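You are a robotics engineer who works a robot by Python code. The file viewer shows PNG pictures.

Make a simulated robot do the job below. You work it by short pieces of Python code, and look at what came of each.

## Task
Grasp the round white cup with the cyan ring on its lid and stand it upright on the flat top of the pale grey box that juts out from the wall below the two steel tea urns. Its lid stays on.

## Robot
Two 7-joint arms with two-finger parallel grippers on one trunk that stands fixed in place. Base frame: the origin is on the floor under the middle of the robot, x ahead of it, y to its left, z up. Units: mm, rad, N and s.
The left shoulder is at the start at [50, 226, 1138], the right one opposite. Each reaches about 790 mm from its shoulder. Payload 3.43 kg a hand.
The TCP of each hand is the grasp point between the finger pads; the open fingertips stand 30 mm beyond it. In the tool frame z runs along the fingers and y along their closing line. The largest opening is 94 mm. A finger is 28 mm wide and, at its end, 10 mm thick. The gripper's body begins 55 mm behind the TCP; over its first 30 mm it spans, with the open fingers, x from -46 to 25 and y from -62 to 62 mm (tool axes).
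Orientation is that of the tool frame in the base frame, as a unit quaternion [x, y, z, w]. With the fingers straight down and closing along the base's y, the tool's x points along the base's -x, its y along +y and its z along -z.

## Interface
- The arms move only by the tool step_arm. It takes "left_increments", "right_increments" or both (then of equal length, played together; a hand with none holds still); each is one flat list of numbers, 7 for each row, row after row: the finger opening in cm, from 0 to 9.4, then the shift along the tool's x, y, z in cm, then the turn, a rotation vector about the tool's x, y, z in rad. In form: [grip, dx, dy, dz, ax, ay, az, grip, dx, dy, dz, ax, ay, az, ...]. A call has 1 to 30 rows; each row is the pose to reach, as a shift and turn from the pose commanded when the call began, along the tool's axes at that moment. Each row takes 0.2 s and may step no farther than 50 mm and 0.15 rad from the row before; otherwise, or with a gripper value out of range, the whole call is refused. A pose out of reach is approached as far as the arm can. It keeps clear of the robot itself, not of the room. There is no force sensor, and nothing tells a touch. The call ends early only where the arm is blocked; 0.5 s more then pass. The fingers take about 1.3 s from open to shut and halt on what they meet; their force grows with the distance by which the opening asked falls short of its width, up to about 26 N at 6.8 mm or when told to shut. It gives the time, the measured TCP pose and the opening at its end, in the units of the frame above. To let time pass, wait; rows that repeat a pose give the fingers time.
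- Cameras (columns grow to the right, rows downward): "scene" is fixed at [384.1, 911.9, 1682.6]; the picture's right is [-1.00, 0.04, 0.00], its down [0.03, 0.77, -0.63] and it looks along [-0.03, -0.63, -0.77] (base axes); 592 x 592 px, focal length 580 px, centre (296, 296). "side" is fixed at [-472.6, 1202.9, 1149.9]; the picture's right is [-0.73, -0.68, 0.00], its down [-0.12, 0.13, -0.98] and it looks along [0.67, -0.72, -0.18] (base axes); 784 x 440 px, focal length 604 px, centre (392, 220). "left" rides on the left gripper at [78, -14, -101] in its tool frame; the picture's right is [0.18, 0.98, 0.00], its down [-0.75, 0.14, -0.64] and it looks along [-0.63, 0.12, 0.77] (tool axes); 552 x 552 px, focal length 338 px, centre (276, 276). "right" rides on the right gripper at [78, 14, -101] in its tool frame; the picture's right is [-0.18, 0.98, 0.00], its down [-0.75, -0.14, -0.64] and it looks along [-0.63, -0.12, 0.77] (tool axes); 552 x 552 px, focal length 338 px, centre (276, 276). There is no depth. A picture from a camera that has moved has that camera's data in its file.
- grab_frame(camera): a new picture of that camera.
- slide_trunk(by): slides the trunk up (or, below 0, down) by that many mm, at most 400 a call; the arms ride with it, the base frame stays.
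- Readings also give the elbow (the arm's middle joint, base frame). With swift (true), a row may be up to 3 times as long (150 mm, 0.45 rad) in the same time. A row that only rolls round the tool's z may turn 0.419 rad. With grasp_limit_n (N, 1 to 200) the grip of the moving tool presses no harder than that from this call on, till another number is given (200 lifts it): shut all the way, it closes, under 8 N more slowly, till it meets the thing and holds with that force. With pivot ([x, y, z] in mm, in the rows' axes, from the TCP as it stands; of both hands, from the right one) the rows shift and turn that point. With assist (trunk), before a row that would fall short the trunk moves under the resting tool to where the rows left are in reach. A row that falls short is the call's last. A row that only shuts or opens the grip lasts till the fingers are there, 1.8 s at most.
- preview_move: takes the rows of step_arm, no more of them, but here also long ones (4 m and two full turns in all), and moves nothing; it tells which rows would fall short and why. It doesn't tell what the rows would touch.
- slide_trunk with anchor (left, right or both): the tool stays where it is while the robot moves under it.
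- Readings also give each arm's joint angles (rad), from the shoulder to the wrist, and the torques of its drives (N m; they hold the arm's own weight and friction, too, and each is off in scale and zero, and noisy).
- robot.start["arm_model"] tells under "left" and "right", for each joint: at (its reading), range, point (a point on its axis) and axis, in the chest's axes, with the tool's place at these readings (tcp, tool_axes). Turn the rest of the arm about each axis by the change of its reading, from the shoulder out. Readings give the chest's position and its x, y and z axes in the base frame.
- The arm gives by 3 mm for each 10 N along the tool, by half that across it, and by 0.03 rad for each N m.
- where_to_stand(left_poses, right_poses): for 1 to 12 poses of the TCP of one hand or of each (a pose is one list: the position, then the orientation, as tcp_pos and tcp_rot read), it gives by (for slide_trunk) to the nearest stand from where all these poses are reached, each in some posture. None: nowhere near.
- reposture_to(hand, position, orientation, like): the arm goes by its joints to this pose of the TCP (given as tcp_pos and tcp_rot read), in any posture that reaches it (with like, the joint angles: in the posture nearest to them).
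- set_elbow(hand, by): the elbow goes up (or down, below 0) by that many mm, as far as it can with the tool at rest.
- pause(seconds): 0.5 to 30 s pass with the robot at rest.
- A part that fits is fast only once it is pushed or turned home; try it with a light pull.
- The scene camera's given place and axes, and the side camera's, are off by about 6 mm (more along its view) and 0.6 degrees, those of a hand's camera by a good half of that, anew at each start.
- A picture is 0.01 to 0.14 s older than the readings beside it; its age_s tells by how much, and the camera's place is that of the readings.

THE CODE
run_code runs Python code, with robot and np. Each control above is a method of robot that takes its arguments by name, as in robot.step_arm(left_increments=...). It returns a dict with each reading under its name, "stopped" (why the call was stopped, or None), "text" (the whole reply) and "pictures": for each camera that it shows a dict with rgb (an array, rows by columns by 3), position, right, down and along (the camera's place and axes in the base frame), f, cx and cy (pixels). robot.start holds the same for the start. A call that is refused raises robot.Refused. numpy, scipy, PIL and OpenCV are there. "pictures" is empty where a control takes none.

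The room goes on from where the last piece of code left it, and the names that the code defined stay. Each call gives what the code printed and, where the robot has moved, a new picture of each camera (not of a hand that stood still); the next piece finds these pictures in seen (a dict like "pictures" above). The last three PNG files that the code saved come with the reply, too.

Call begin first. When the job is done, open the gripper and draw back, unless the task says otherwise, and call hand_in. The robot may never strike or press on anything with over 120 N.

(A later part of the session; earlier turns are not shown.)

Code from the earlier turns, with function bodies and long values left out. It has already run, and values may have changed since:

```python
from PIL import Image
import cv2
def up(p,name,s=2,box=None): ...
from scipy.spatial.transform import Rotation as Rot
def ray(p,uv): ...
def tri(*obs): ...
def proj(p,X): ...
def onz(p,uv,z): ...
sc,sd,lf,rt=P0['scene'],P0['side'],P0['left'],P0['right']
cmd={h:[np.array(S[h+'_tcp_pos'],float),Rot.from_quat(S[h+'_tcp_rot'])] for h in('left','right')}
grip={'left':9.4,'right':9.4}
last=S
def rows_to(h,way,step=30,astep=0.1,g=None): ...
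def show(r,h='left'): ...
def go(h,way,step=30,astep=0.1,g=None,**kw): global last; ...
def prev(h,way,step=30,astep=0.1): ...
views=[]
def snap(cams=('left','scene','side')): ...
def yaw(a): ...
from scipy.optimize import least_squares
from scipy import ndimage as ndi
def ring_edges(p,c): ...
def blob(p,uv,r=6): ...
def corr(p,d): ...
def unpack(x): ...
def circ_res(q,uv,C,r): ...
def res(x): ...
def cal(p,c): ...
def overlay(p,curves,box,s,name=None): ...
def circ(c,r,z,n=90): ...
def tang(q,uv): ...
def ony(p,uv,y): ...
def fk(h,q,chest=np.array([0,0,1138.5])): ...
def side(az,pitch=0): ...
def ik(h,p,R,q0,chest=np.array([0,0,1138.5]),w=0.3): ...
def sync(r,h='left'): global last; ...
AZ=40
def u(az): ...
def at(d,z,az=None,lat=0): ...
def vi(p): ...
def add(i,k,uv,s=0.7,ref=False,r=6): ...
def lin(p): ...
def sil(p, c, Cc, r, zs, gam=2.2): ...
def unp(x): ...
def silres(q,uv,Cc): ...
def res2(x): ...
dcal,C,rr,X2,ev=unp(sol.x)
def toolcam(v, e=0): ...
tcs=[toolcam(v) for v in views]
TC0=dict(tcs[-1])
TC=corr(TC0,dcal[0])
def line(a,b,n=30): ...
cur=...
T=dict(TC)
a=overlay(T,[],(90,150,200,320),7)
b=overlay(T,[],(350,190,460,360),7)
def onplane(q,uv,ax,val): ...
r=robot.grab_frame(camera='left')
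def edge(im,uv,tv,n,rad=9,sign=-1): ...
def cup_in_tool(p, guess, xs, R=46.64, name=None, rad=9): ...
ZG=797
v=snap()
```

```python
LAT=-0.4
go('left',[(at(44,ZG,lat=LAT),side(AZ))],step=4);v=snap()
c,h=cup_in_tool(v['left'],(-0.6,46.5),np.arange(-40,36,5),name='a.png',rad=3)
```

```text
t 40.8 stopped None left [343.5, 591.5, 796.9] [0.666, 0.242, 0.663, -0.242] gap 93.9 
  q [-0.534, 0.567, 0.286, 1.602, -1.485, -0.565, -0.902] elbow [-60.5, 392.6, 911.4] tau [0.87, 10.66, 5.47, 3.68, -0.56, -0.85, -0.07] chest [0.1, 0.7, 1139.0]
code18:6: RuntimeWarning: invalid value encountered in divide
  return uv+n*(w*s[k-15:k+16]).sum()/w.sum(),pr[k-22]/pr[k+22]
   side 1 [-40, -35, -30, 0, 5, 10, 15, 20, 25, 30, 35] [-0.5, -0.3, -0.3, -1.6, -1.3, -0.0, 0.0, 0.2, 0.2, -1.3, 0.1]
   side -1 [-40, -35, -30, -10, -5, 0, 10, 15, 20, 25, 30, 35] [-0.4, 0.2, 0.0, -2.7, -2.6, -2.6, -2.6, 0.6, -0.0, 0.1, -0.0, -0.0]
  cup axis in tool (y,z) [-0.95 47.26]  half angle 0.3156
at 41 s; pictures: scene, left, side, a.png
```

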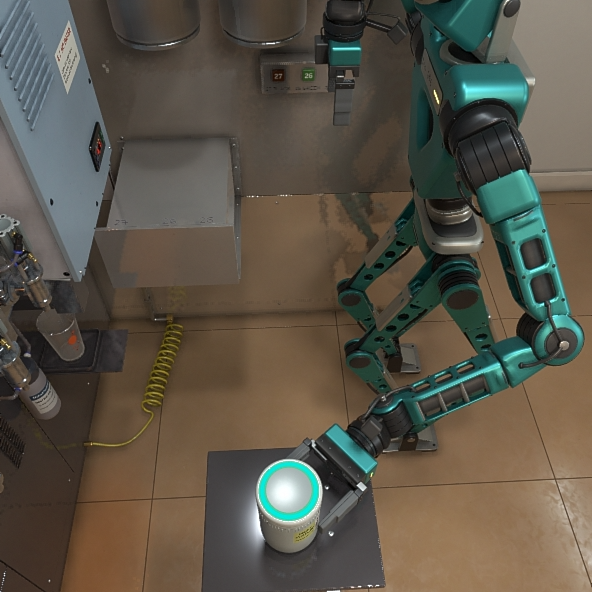

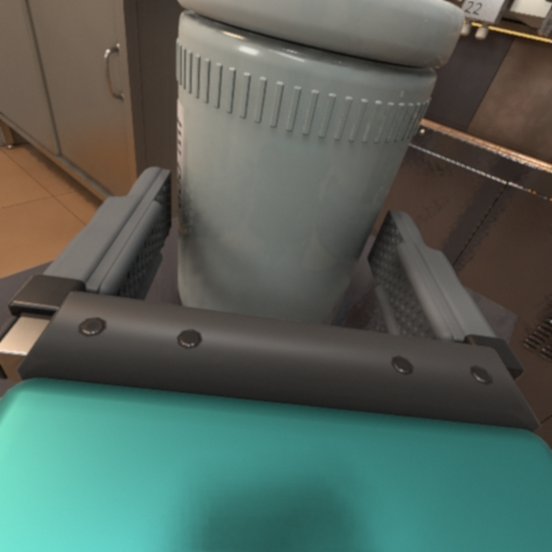

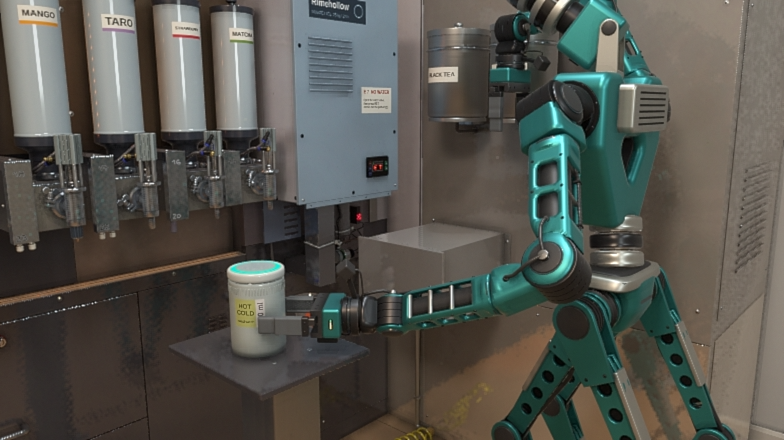

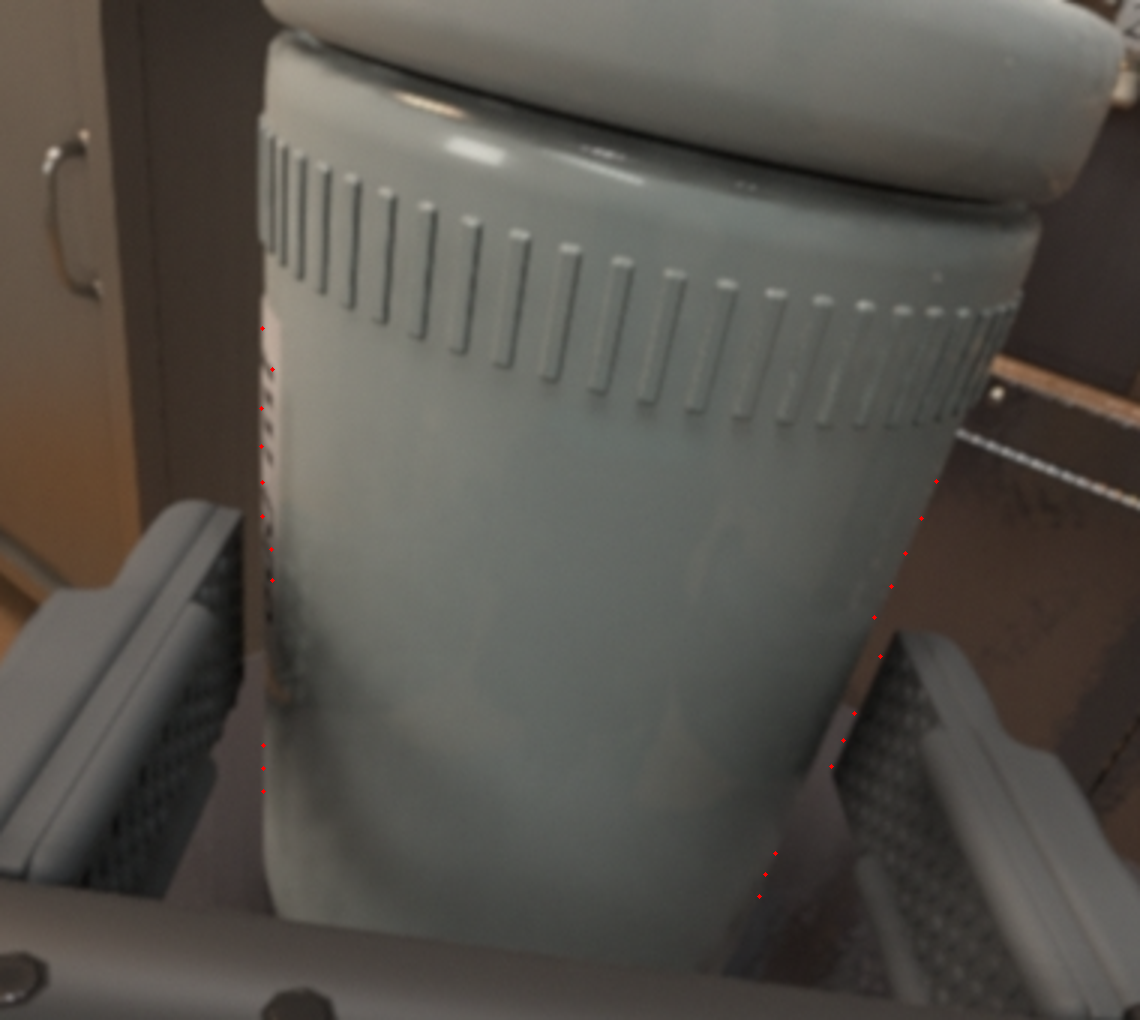

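```python
def ringpos(p,z=None,c='scene'):
    q=cal(p,c);cy=p['rgb'][...,1].astype(float)-p['rgb'][...,0];m=(cy>150)&(p['rgb'][...,1]>205)&(p['rgb'][...,0]<70)
    lab,n=ndi.label(m);sz=ndi.sum(m,lab,range(1,n+1));k=1+np.argmax(sz);yy,xx=np.nonzero(lab==k)
    cen=((xx.min()+xx.max())/2,(yy.min()+yy.max())/2);i_,o_=ring_edges(p,cen)
    z=C[2] if z is None else z;c0=onz(q,cen,z)
    s=least_squares(lambda x:np.r_[circ_res(q,i_,np.r_[x,z],rr[0]),circ_res(q,o_,np.r_[x,z],rr[1])],c0[:2],loss='soft_l1',f_scale=0.3)
    return s.x
ring0=ringpos(sc);print(ring0,ringpos(v['scene'])-ring0)
LAT=-0.6
for d in(36,30):
    go('left',[(at(d,ZG,lat=LAT),side(AZ))],step=2);v=snap()
    c,h=cup_in_tool(v['left'],(-0.6,d+3.2),np.arange(19,38,3),name='a.png' if d==36 else 'b.png',rad=3)
    mv=ringpos(v['scene'])-ring0;print('  cup moved',mv)
    if np.linalg.norm(mv)>1.5: break
```

```text
[378.296 619.355] [-0.014  0.002]
t 42.1 stopped None left [349.6, 597.1, 796.6] [0.666, 0.242, 0.663, -0.242] gap 93.9 
  q [-0.513, 0.578, 0.283, 1.578, -1.485, -0.557, -0.895] elbow [-58.0, 397.9, 910.5] tau [1.31, 11.26, 5.52, 3.65, -0.56, -0.89, -0.07] chest [0.0, 0.7, 1139.0]
   side 1 [19, 22, 25, 28, 31, 34, 37] [0.1, -0.0, -0.1, 0.0, 0.1, -0.0, 0.0]
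   side -1 [19, 22, 25, 28, 31, 34, 37] [0.0, -0.1, 0.0, 0.0, 0.0, -0.0, -0.0]
  cup axis in tool (y,z) [-0.07 39.89]  half angle 0.3322
  cup moved [-0.007 -0.009]
t 43.2 stopped None left [354.0, 600.3, 797.7] [0.666, 0.242, 0.663, -0.242] gap 93.9 
  q [-0.494, 0.586, 0.278, 1.559, -1.484, -0.552, -0.895] elbow [-52.4, 398.6, 908.6] tau [1.6, 11.65, 5.43, 3.5, -0.54, -0.84, -0.07] chest [0.0, 0.7, 1139.0]
   side 1 [19, 22, 25, 28, 31, 34, 37] [0.2, 0.1, -0.0, -0.0, -0.2, 0.0, 0.0]
   side -1 [19, 22, 25, 28, 31, 34, 37] [0.0, 0.1, -0.0, 0.1, -0.0, -0.1, 0.0]
  cup axis in tool (y,z) [-0.8  33.72]  half angle 0.3479
  cup moved [-0.012 -0.01 ]
at 43 s; pictures: scene, left, side, a.png, b.png
```

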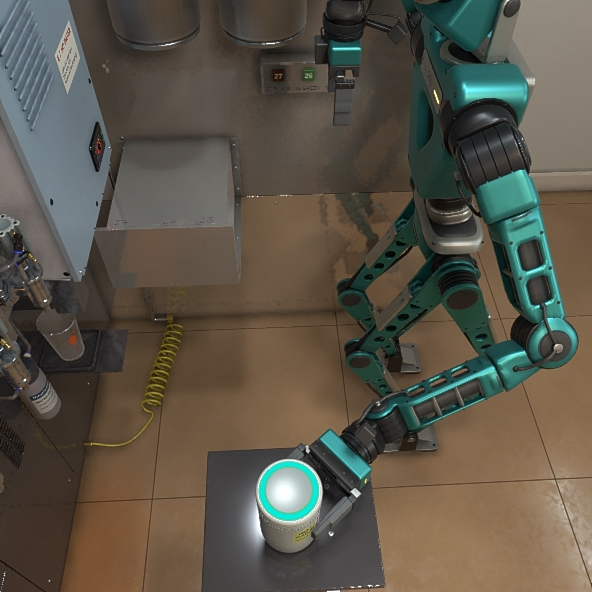

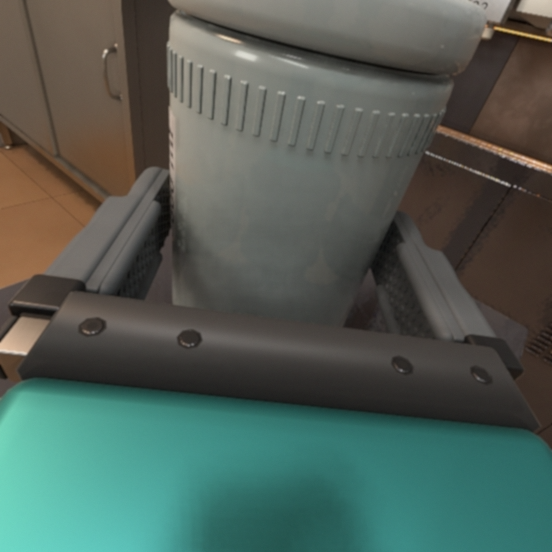

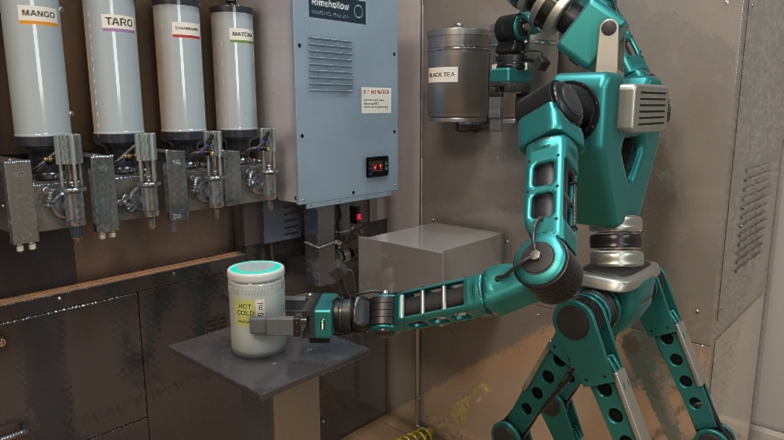

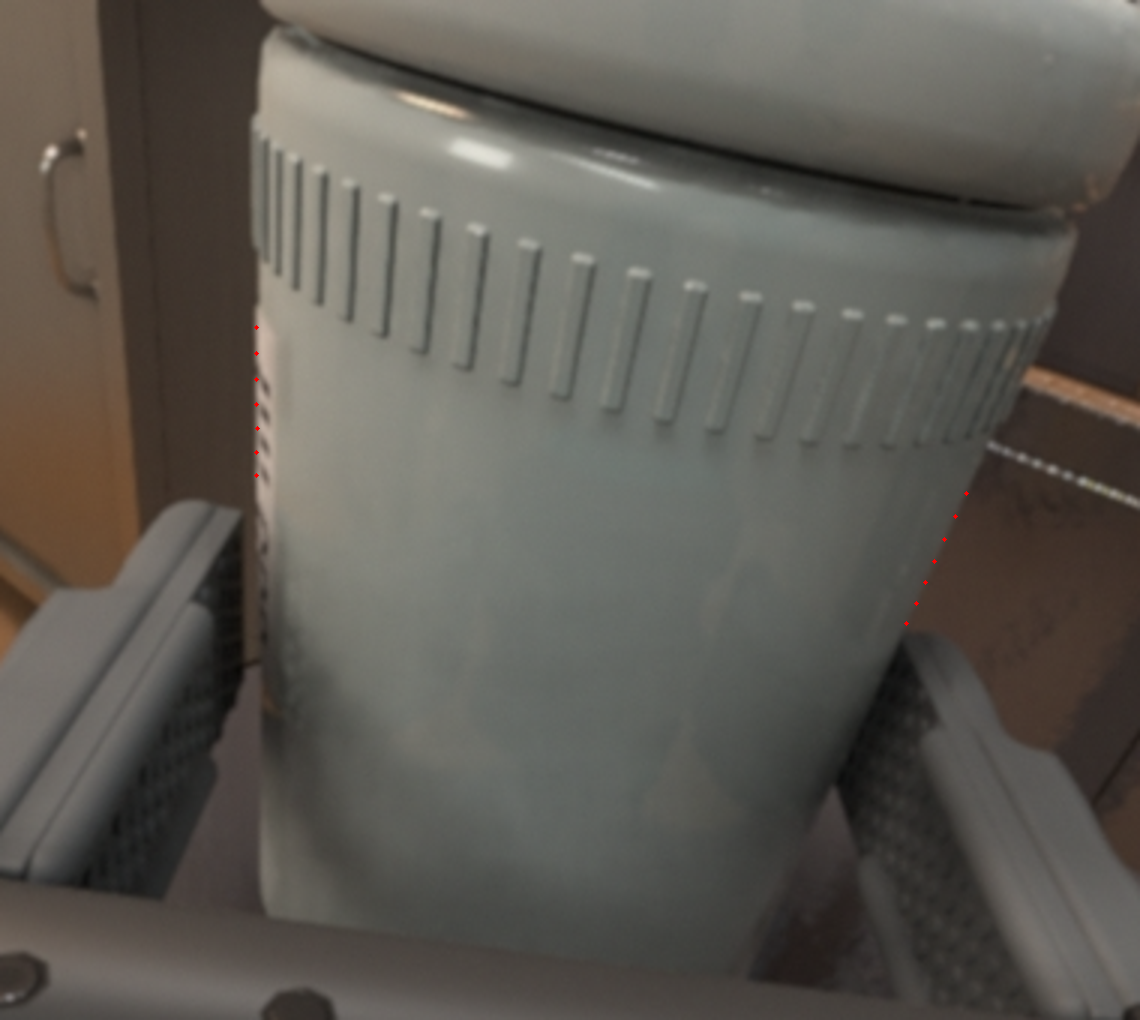

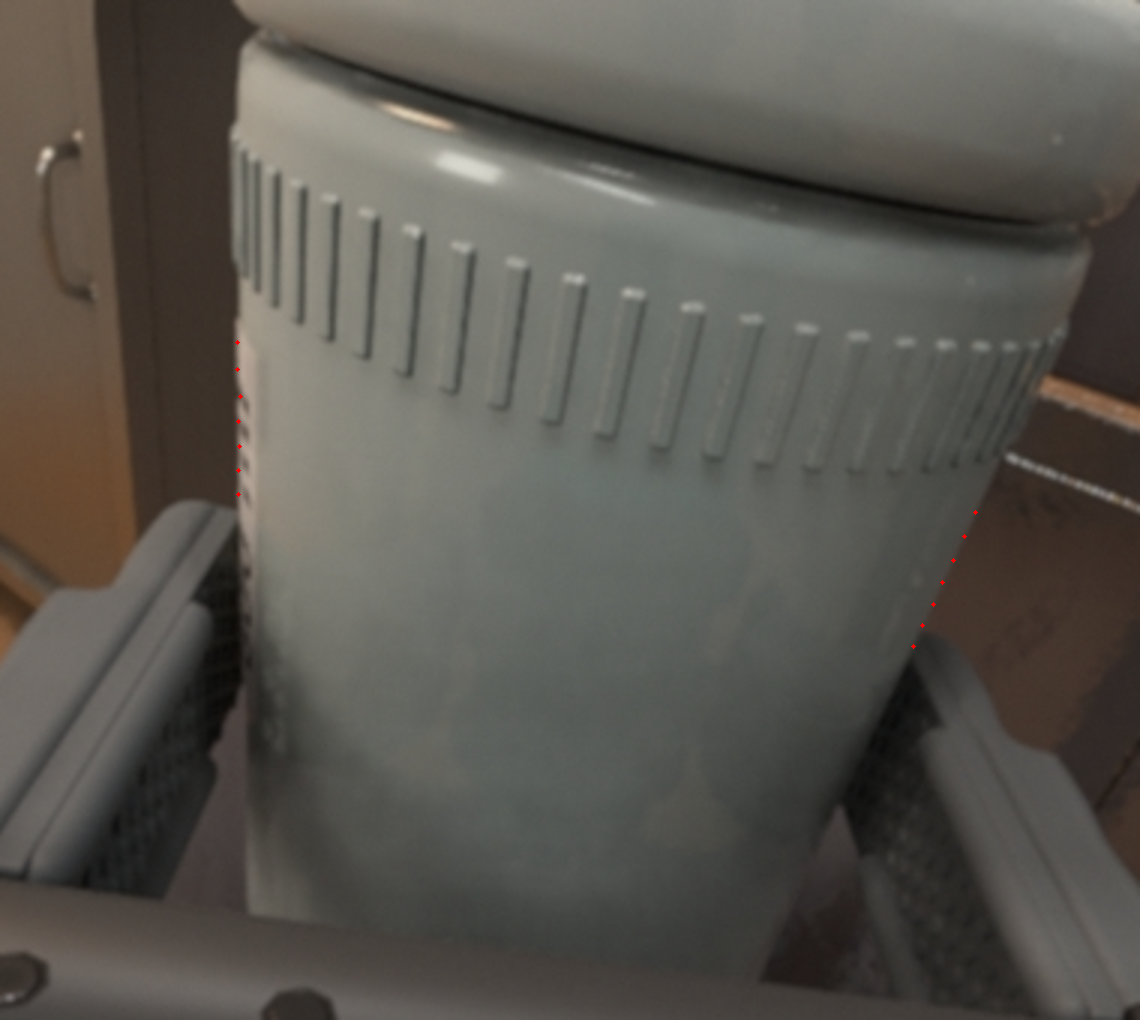

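```python
for d in(26,22,19):
    go('left',[(at(d,ZG,lat=LAT),side(AZ))],step=1.5);v=snap()
    c,h=cup_in_tool(v['left'],(-0.6,d+3.4),np.arange(19,38,3),name='a.png',rad=3)
    mv=ringpos(v['scene'])-ring0;print('  cup moved',mv,'along',mv@u(AZ)[:2],'lat',mv@u(AZ-90)[:2])
    if np.linalg.norm(mv)>1.5: break
```

```text
t 44.1 stopped None left [356.7, 603.4, 795.7] [0.666, 0.242, 0.663, -0.242] gap 93.9 
  q [-0.48, 0.593, 0.274, 1.543, -1.484, -0.546, -0.89] elbow [-46.6, 399.3, 909.2] tau [1.65, 11.66, 5.56, 3.63, -0.58, -0.89, -0.06] chest [0.0, 0.7, 1139.0]
   side 1 [19, 22, 25, 28, 31, 34, 37] [0.2, 0.1, -0.0, 0.0, -0.2, -0.0, 0.0]
   side -1 [19, 22, 25, 28, 31, 34, 37] [0.0, 0.0, 0.0, 0.1, -0.0, -0.0, -0.0]
  cup axis in tool (y,z) [-0.36 29.25]  half angle 0.36
  cup moved [-0.012 -0.01 ] along -0.015078406088669845 lat 5.448184922946009e-05
t 44.9 stopped None left [360.4, 604.6, 797.7] [0.666, 0.242, 0.662, -0.243] gap 93.9 
  q [-0.468, 0.597, 0.272, 1.534, -1.482, -0.543, -0.892] elbow [-46.5, 399.5, 909.9] tau [1.7, 11.82, 5.6, 3.56, -0.53, -0.85, -0.05] chest [0.0, 0.7, 1139.0]
   side 1 [19, 22, 25, 28, 31, 34, 37] [-1.1, 0.0, -0.0, 0.0, -0.1, 0.0, -0.0]
   side -1 [19, 22, 25, 28, 31, 34, 37] [0.0, -0.0, 0.0, -0.0, 0.0, 0.0, -0.0]
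  cup axis in tool (y,z) [-0.99 25.62]  half angle 0.3708
  cup moved [-0.01  -0.007] along -0.012260099403744257 lat -0.0005402909249764871
t 45.9 stopped None left [363.9, 609.1, 797.3] [0.666, 0.242, 0.663, -0.242] gap 93.9 
  q [-0.457, 0.602, 0.267, 1.518, -1.485, -0.539, -0.885] elbow [-40.9, 400.4, 908.5] tau [1.9, 11.65, 5.57, 3.59, -0.7, -1.02, -0.03] chest [0.0, 0.7, 1139.0]
   side 1 [19, 22, 25, 28, 31, 34, 37] [-1.2, 0.0, -0.0, -0.1, -1.0, 0.0, 0.0]
   side -1 [19, 22, 25, 28, 31, 34, 37] [0.0, 0.0, -0.0, -0.0, 0.0, -0.0, 0.0]
  cup axis in tool (y,z) [-0.57 22.09]  half angle 0.3815
  cup moved [-0.005 -0.008] along -0.00897397572727814 lat 0.0023598856576517026
at 46 s; pictures: scene, left, side, a.png
```

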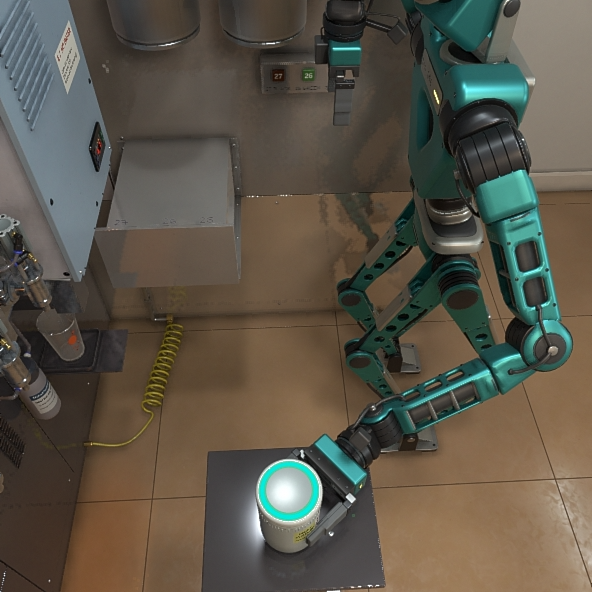

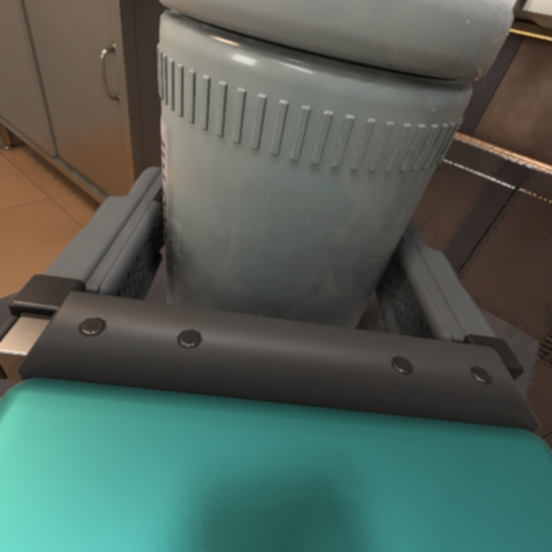

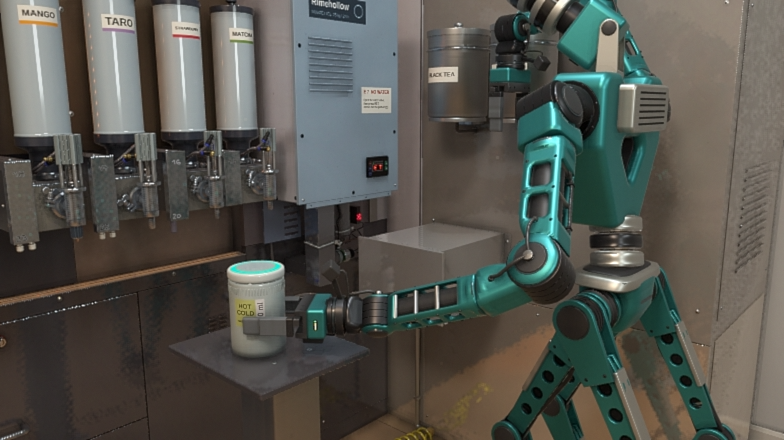

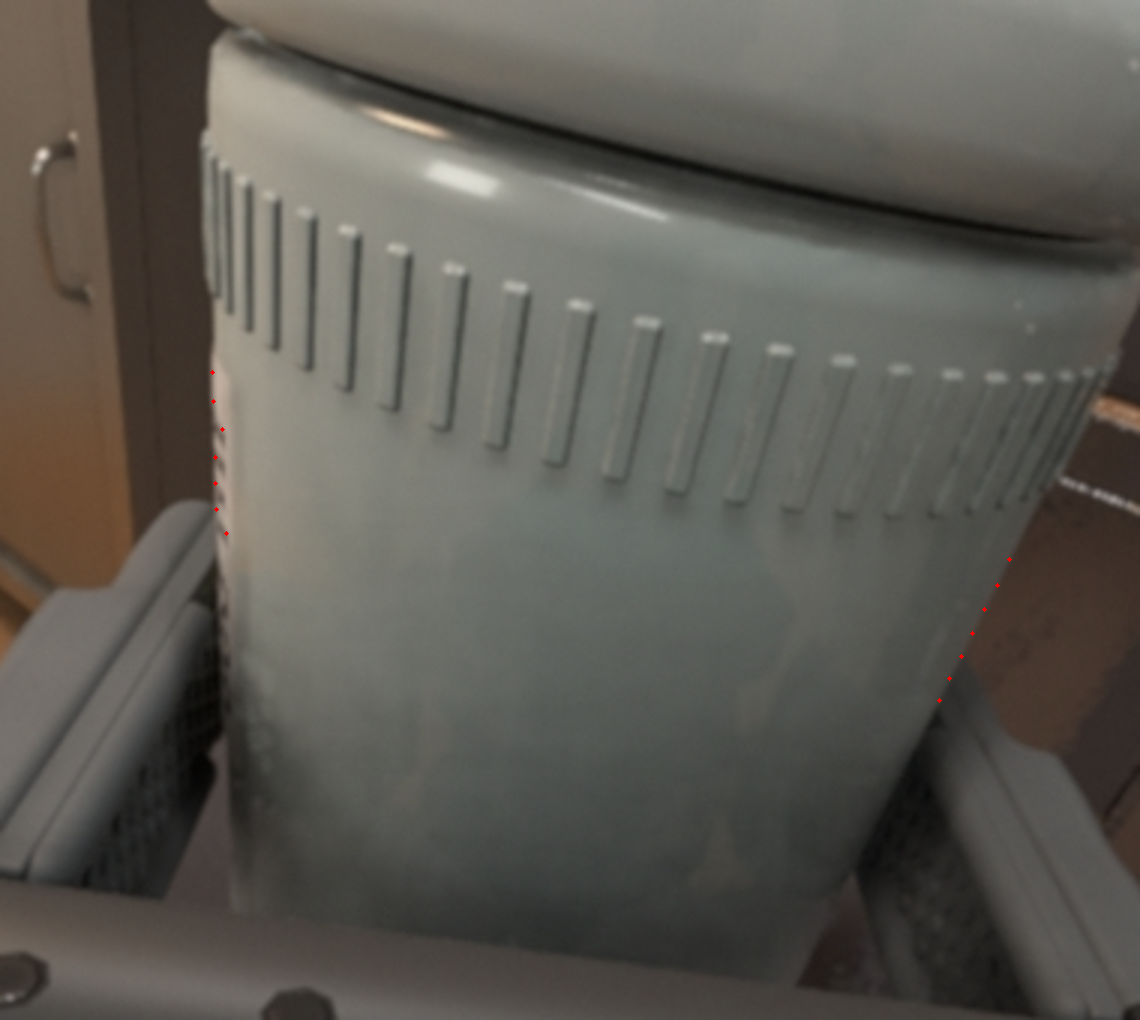

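```python
tau0=np.array(last['left_joint torques'])
r=robot.step_arm(left_increments=[0,0,0,0,0,0,0]*3,grasp_limit_n=24);grip['left']=0;last=r;show(r)
r=robot.pause(seconds=0.7);last=r;show(r)
v=snap();vg=v
c,h=cup_in_tool(v['left'],(-0.6,22),np.arange(22,40,3),name='a.png',rad=3)
mv=ringpos(v['scene'])-ring0;print('  cup moved',mv)
```

```text
t 46.9 stopped None left [364.0, 609.0, 797.4] [0.666, 0.242, 0.663, -0.242] gap 91.0 
  q [-0.457, 0.602, 0.267, 1.518, -1.485, -0.539, -0.885] elbow [-39.0, 402.6, 908.6] tau [1.57, 11.56, 5.63, 3.69, -0.61, -0.95, -0.06] chest [0.0, 0.7, 1139.0]
t 47.6 stopped None left [364.0, 609.0, 797.4] [0.666, 0.242, 0.663, -0.242] gap 91.0 
  q [-0.457, 0.602, 0.267, 1.518, -1.485, -0.539, -0.885] elbow [-39.0, 402.6, 908.6] tau [1.59, 11.61, 5.71, 3.68, -0.56, -0.92, -0.07] chest [0.0, 0.7, 1139.0]
   side 1 [22, 25, 28, 31, 34, 37] [0.0, -0.0, -0.2, -0.7, 0.0, 0.1]
   side -1 [22, 25, 28, 31, 34, 37] [-0.0, 0.0, -0.0, 0.1, 0.0, -0.0]
  cup axis in tool (y,z) [-0.91 22.15]  half angle 0.3814
  cup moved [-0.161  0.186]
at 48 s; pictures: scene, left, side, a.png
```

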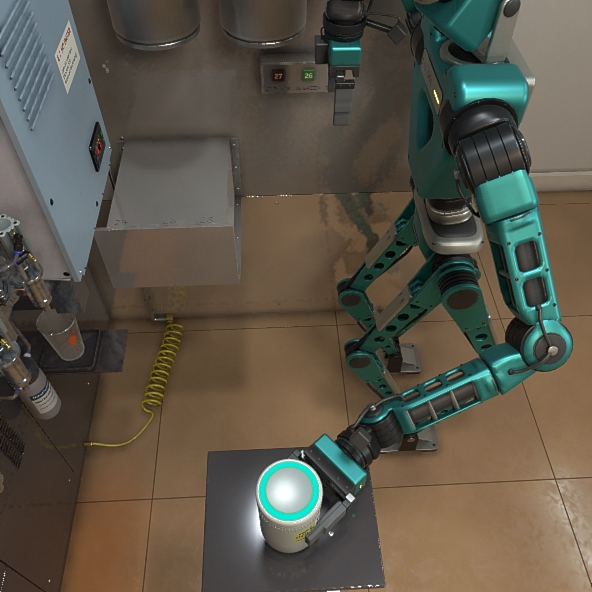

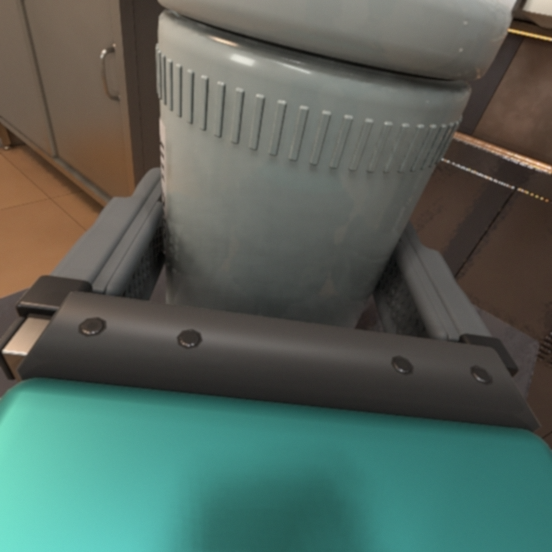

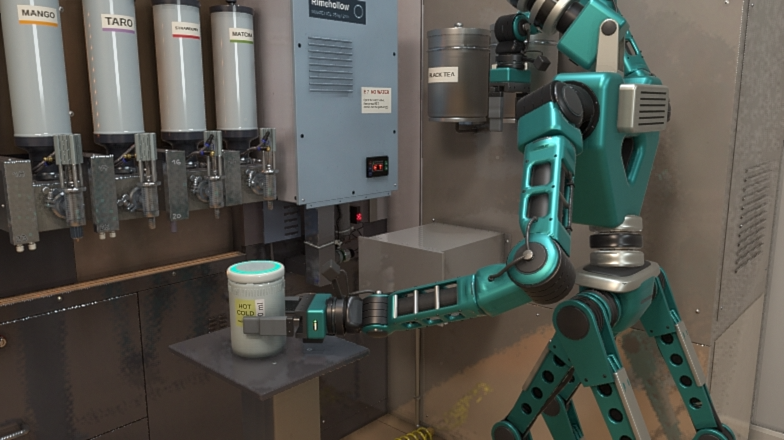

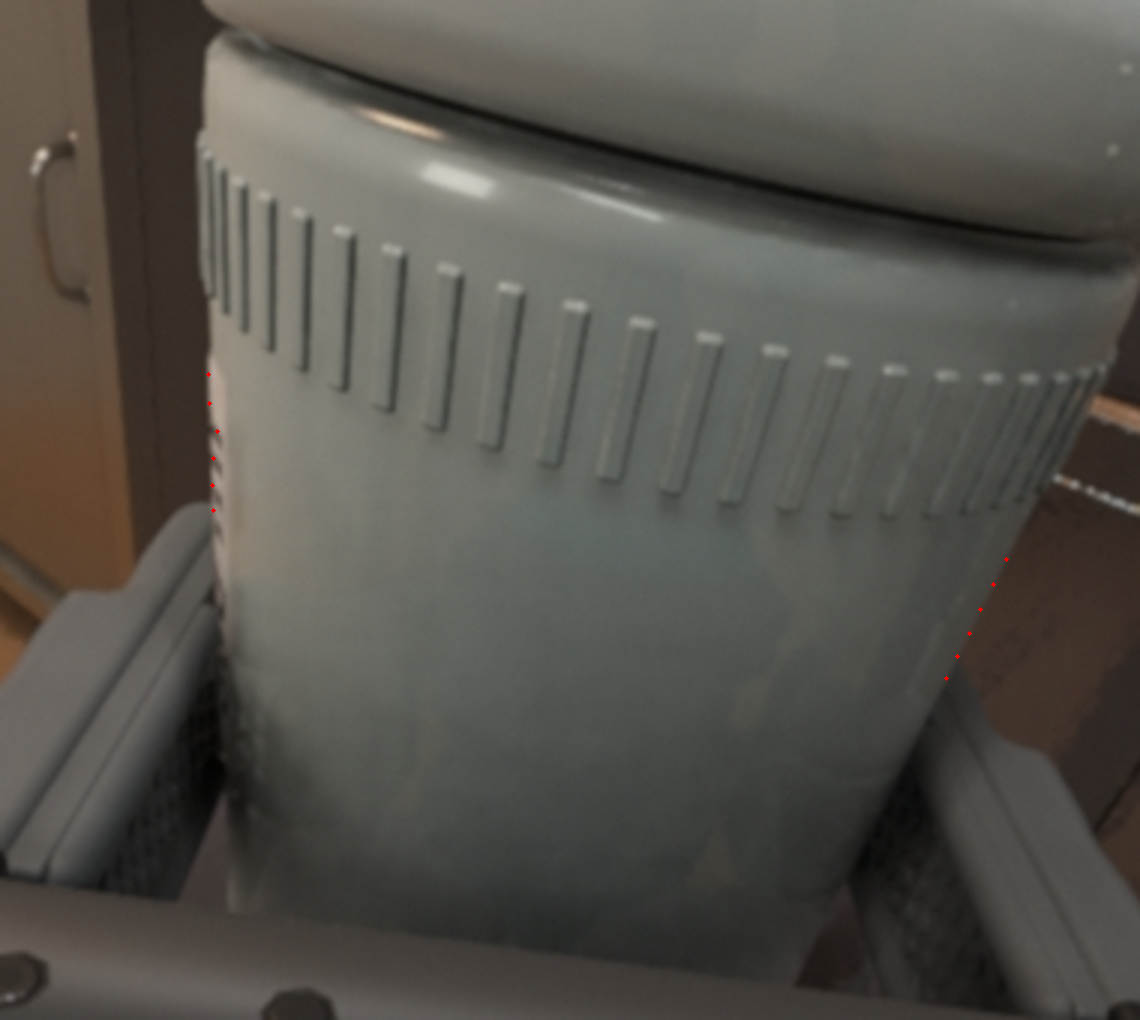

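```python
def slip(p,ref=None,box=(200,70,400,180)):
    ref=vg['left'] if ref is None else ref
    def hp(q):
        g=q['rgb'].astype(np.float32).mean(2);return cv2.GaussianBlur(g,(0,0),1)-cv2.GaussianBlur(g,(0,0),4)
    A,B=hp(ref),hp(p);x0,y0,x1,y1=box;m=30
    s=cv2.matchTemplate(B[max(y0-m,0):y1+m,x0-m:x1+m],A[y0:y1,x0:x1],cv2.TM_CCOEFF_NORMED)
    j,i=np.unravel_index(s.argmax(),s.shape)
    def par(a,b,c): return 0.5*(a-c)/(a-2*b+c)
    try: d=np.array([i-m+par(*s[j,i-1:i+2]),j-min(m,y0)+par(*s[j-1:j+2,i])])
    except Exception: d=np.array([i-m,j-m])
    return d.round(2),round(float(s.max()),2)
pg=cmd['left'][0].copy()
go('left',[(pg+[0,0,15],None)],step=3);v=snap();print('slip px',slip(v['left']))
r=robot.pause(seconds=2);last=r;show(r);v=snap();print('slip px',slip(v['left']))
up(v['side'],'a.png',6,(200,240,360,380))
```

```text
t 49.1 stopped None left [363.0, 609.4, 812.7] [0.663, 0.241, 0.666, -0.243] gap 91.4 
  q [-0.476, 0.604, 0.3, 1.569, -1.433, -0.527, -0.944] elbow [-47.6, 403.5, 911.1] tau [1.99, 12.02, 5.55, 3.64, -0.74, -1.03, -0.02] chest [0.0, 0.7, 1139.1]
slip px (array([-2.56, 21.15]), 0.15)
t 51.4 stopped None left [363.0, 609.3, 812.5] [0.663, 0.241, 0.666, -0.244] gap 90.8 
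  q [-0.476, 0.604, 0.3, 1.567, -1.433, -0.527, -0.942] elbow [-47.6, 403.5, 911.1] tau [1.22, 11.11, 5.47, 3.57, -0.54, -0.81, -0.05] chest [0.0, 0.6, 1139.0]
slip px (array([-2.66, 19.8 ]), 0.15)
at 51 s; pictures: scene, left, side, a.png
```

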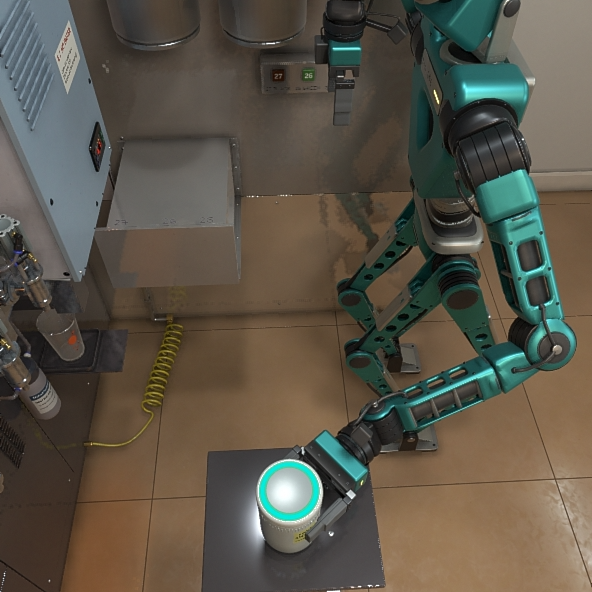

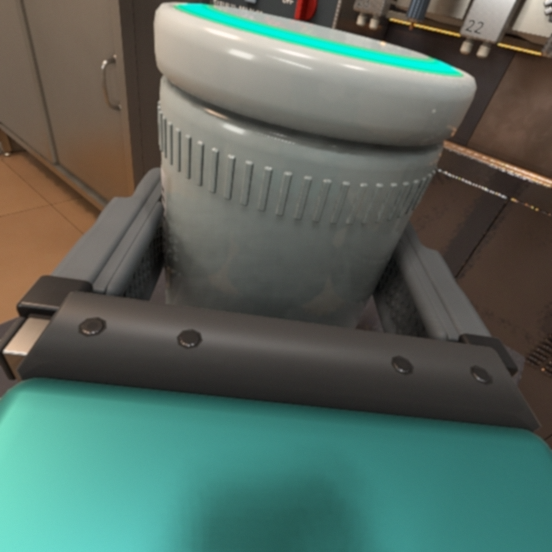

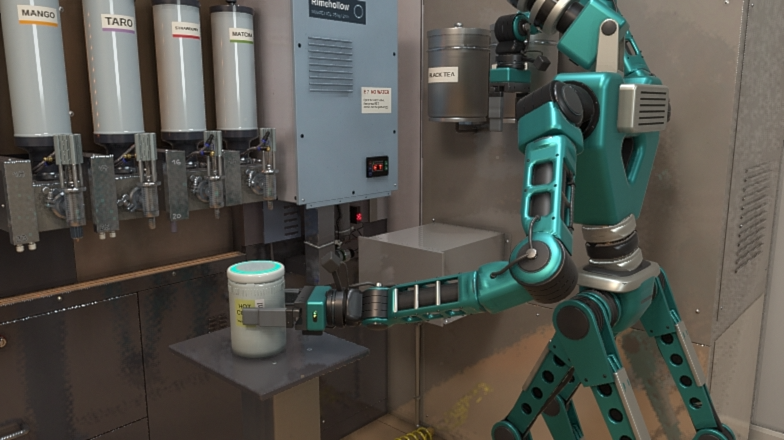

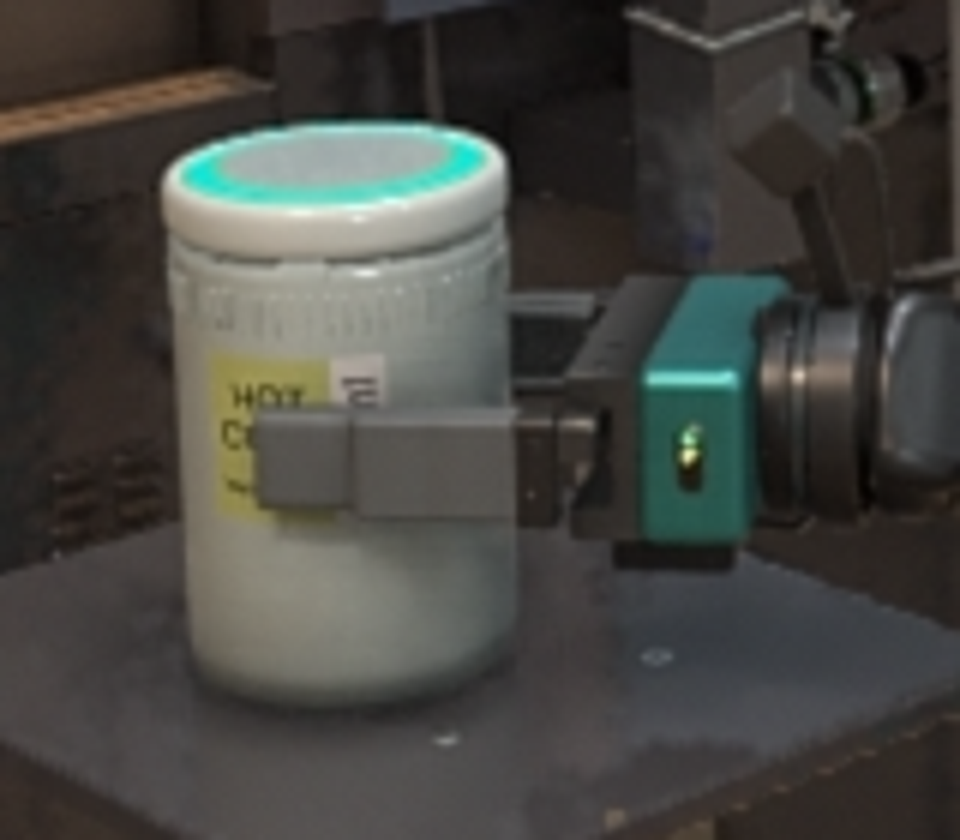

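```python
def taus(n=4):
    T=[]
    for k in range(n):
        r=robot.pause(seconds=0.5);T.append(r['left_joint torques'])
    return np.array(T),r
def jac(q,ch):
    p,R,_=fk('left',q,ch);J=np.zeros((3,7))
    for i in range(7):
        d=np.zeros(7);d[i]=1e-4;p2,R2,_=fk('left',np.array(q)+d,ch);J[:,i]=((p2+R2.apply([0,0,22]))-(p+R.apply([0,0,22])))/1e-4/1000
    return J
print('torque per N of weight',jac(last['left_joint angles'],np.array(last['chest position']))[2])
print('moved',ringpos(views[-2]['scene'])-ring0,ringpos(views[-1]['scene'])-ring0)
r=robot.step_arm(left_increments=[0,0,0,0,0,0,0]*3,grasp_limit_n=200);last=r;show(r)
T,r=taus(3);print(T,r['left_finger_gap']);last=r
v=snap();vg2=v
p1=cmd['left'][0].copy()
for dz in(1,2,3):
    go('left',[(p1+[0,0,dz],None)],step=3);v=snap();print('slip px',slip(v['left'],vg2['left'],(200,120,400,230)),'ring',ringpos(v['scene'])-ring0)
Image.fromarray(np.hstack([vg['left']['rgb'],vg2['left']['rgb'],v['left']['rgb']])).save('a.png')
```

```text
torque per N of weight [ 0.33   0.353  0.337  0.338 -0.086 -0.125 -0.   ]
moved [-0.45   0.237] [-0.452  0.243]
t 52.0 stopped None left [363.0, 609.3, 812.5] [0.663, 0.241, 0.666, -0.244] gap 90.8 
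  q [-0.476, 0.604, 0.3, 1.567, -1.433, -0.527, -0.942] elbow [-47.6, 403.5, 911.1] tau [1.26, 11.2, 5.5, 3.53, -0.54, -0.79, -0.05] chest [0.0, 0.6, 1139.0]
[[ 1.21 11.07  5.5   3.49 -0.51 -0.78 -0.05]
 [ 1.15 11.08  5.48  3.54 -0.54 -0.78 -0.04]
 [ 1.21 11.09  5.5   3.53 -0.54 -0.82 -0.05]] 90.8
t 53.9 stopped None left [363.0, 609.3, 812.5] [0.663, 0.24, 0.666, -0.243] gap 90.8 
  q [-0.478, 0.604, 0.3, 1.569, -1.433, -0.527, -0.944] elbow [-47.6, 403.5, 911.1] tau [1.46, 11.57, 6.6, 4.39, -0.7, -1.01, -0.09] chest [0.1, 0.8, 1139.0]
slip px (array([0.01, 0.  ]), 1.0) ring [-0.453  0.231]
t 54.6 stopped None left [363.8, 608.9, 813.2] [0.664, 0.242, 0.665, -0.242] gap 90.8 
  q [-0.482, 0.602, 0.307, 1.578, -1.41, -0.52, -0.965] elbow [-48.9, 402.2, 911.6] tau [2.11, 13.36, 7.29, 4.95, -0.94, -1.27, -0.07] chest [0.2, 1.0, 1139.0]
slip px (array([0.01, 0.03]), 0.99) ring [-0.354  0.451]
t 54.9 stopped None left [363.2, 608.4, 813.0] [0.665, 0.242, 0.664, -0.242] gap 90.8 
  q [-0.483, 0.602, 0.309, 1.583, -1.405, -0.52, -0.972] elbow [-47.3, 404.2, 908.4] tau [2.16, 12.41, 7.14, 4.82, -1.06, -1.47, -0.05] chest [0.2, 0.9, 1139.0]
slip px (array([0.01, 0.04]), 0.99) ring [-0.254 -0.97 ]
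at 55 s; pictures: scene, left, side, a.png
```

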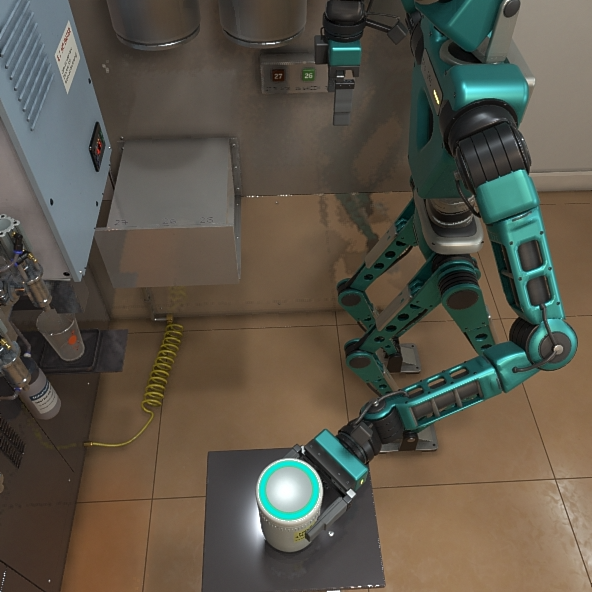

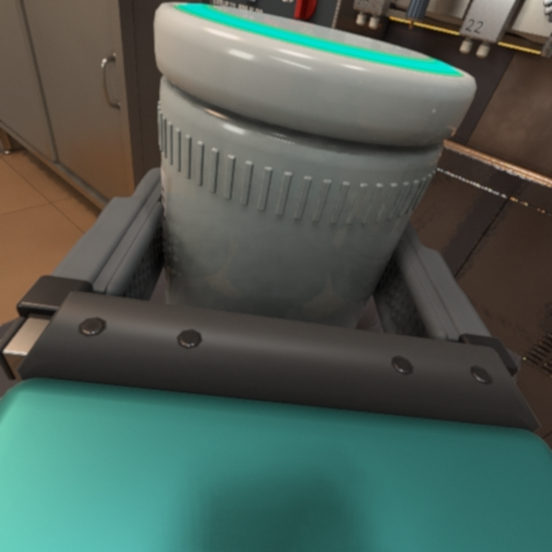

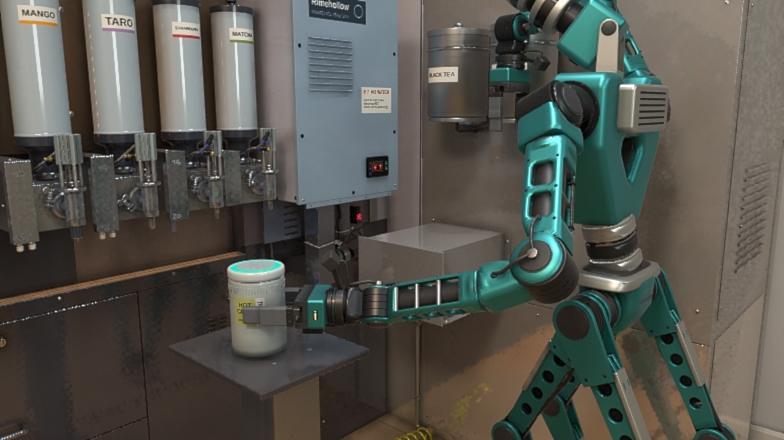

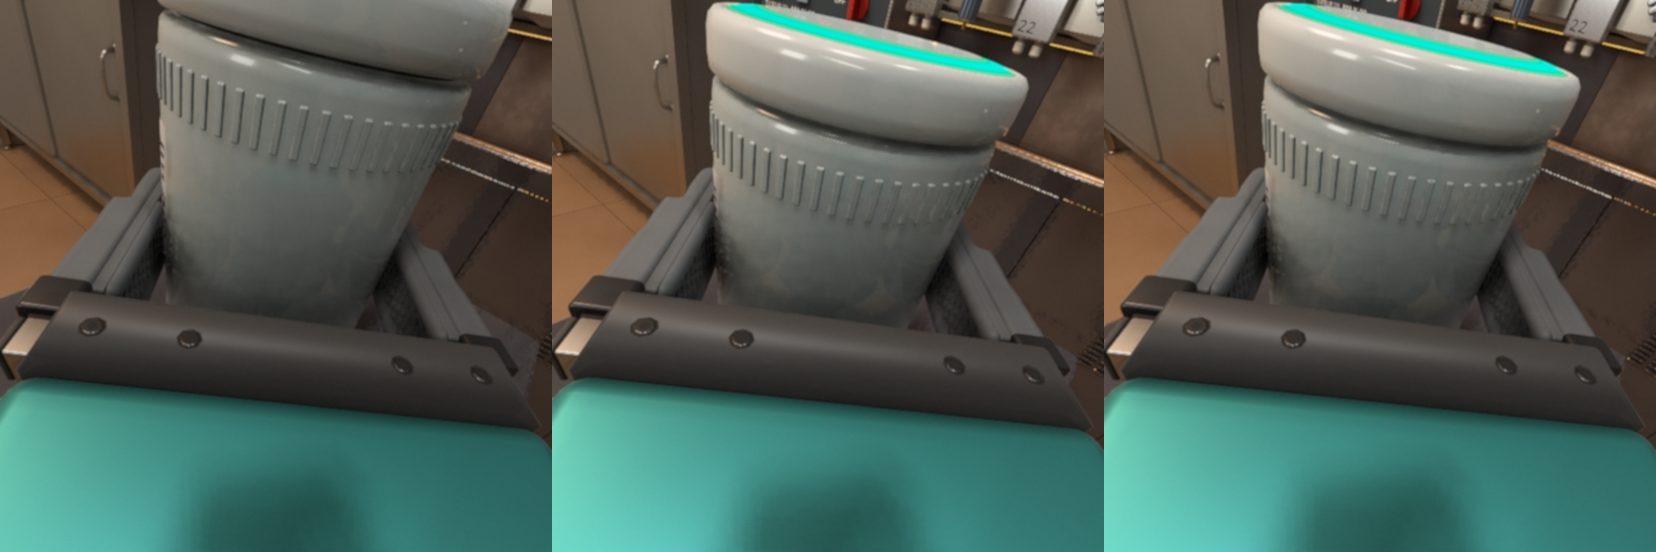

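```python
for i in range(len(views)-7,len(views)):
    r=views[i]['r'];print(i,r['time_s'],r['left_finger_gap'],list(r['pictures'].keys()),slip(views[i]['left'],vg2['left'],(200,120,400,230)),'finger',slip(views[i]['left'],vg2['left'],(32,195,125,300)))
    if 'left' in r['pictures']: print('    own',r['pictures']['left']['age_s'],slip(r['pictures']['left'],vg2['left'],(200,120,400,230)),slip(r['pictures']['left'],vg2['left'],(32,195,125,300)))
k=[i for i,v in enumerate(views) if v['r']['left_finger_gap']==91.4][0]
print(views[k]['r']['text'])
ims=[views[k-2]['left'],views[k-1]['left'],views[k]['r']['pictures'].get('left',views[k]['left']),views[k+1]['left']]
Image.fromarray(np.vstack([np.hstack([p['rgb'][:400] for p in ims[:2]]),np.hstack([p['rgb'][:400] for p in ims[2:]])])).resize((1656,1200),Image.BICUBIC).save('a.png')
```

```text
24 47.6 91.0 [] (array([  2.59, -19.52]), 0.16) finger (array([-0.33, -0.36]), 0.84)
25 49.1 91.4 [] (array([0.14, 1.16]), 0.98) finger (array([-1.22, -0.27]), 0.98)
26 51.4 90.8 [] (array([ 0.01, -0.  ]), 1.0) finger (array([-0.,  0.]), 1.0)
27 53.5 90.8 [] (array([ 0.01, -0.  ]), 1.0) finger (array([ 0., -0.]), 1.0)
28 53.9 90.8 [] (array([0.01, 0.  ]), 1.0) finger (array([-0., -0.]), 1.0)
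29 54.6 90.8 [] (array([0.01, 0.03]), 0.99) finger (array([ 0.21, -0.19]), 0.96)
30 54.9 90.8 [] (array([0.01, 0.04]), 0.99) finger (array([ 0.19, -0.15]), 0.98)
time_s: 49.1
left_tcp_pos: [363.0, 609.4, 812.7]
left_tcp_rot: [0.663, 0.241, 0.666, -0.243]
left_finger_gap: 91.4
left_joint angles: [-0.476, 0.604, 0.3, 1.569, -1.433, -0.527, -0.944]
left_joint torques: [1.99, 12.02, 5.55, 3.64, -0.74, -1.03, -0.02]
left_elbow: [-47.6, 403.5, 911.1]
right_tcp_pos: [261.8, 10.7, 1127.7]
right_tcp_rot: [-0.001, 1.0, -0.001, -0.001]
right_finger_gap: 94.1
right_joint angles: [2.621, 0.201, -1.895, 1.97, -0.59, 1.239, -1.731]
right_joint torques: [6.68, 3.73, 3.46, -4.69, 0.07, 0.1, 0.1]
right_elbow: [205.4, -267.6, 1399.5]
left joints allow a turn about the tool's z of: [2.269, -4.014]
trunk travel left (down, up): [-166.0, 101.0]
chest position: [0.0, 0.7, 1139.1]
chest axes: [[1.0, 0.0, 0.0], [0.0, 1.0, 0.0], [0.0, 0.0, 1.0]]
at 55 s; pictures: a.png
```

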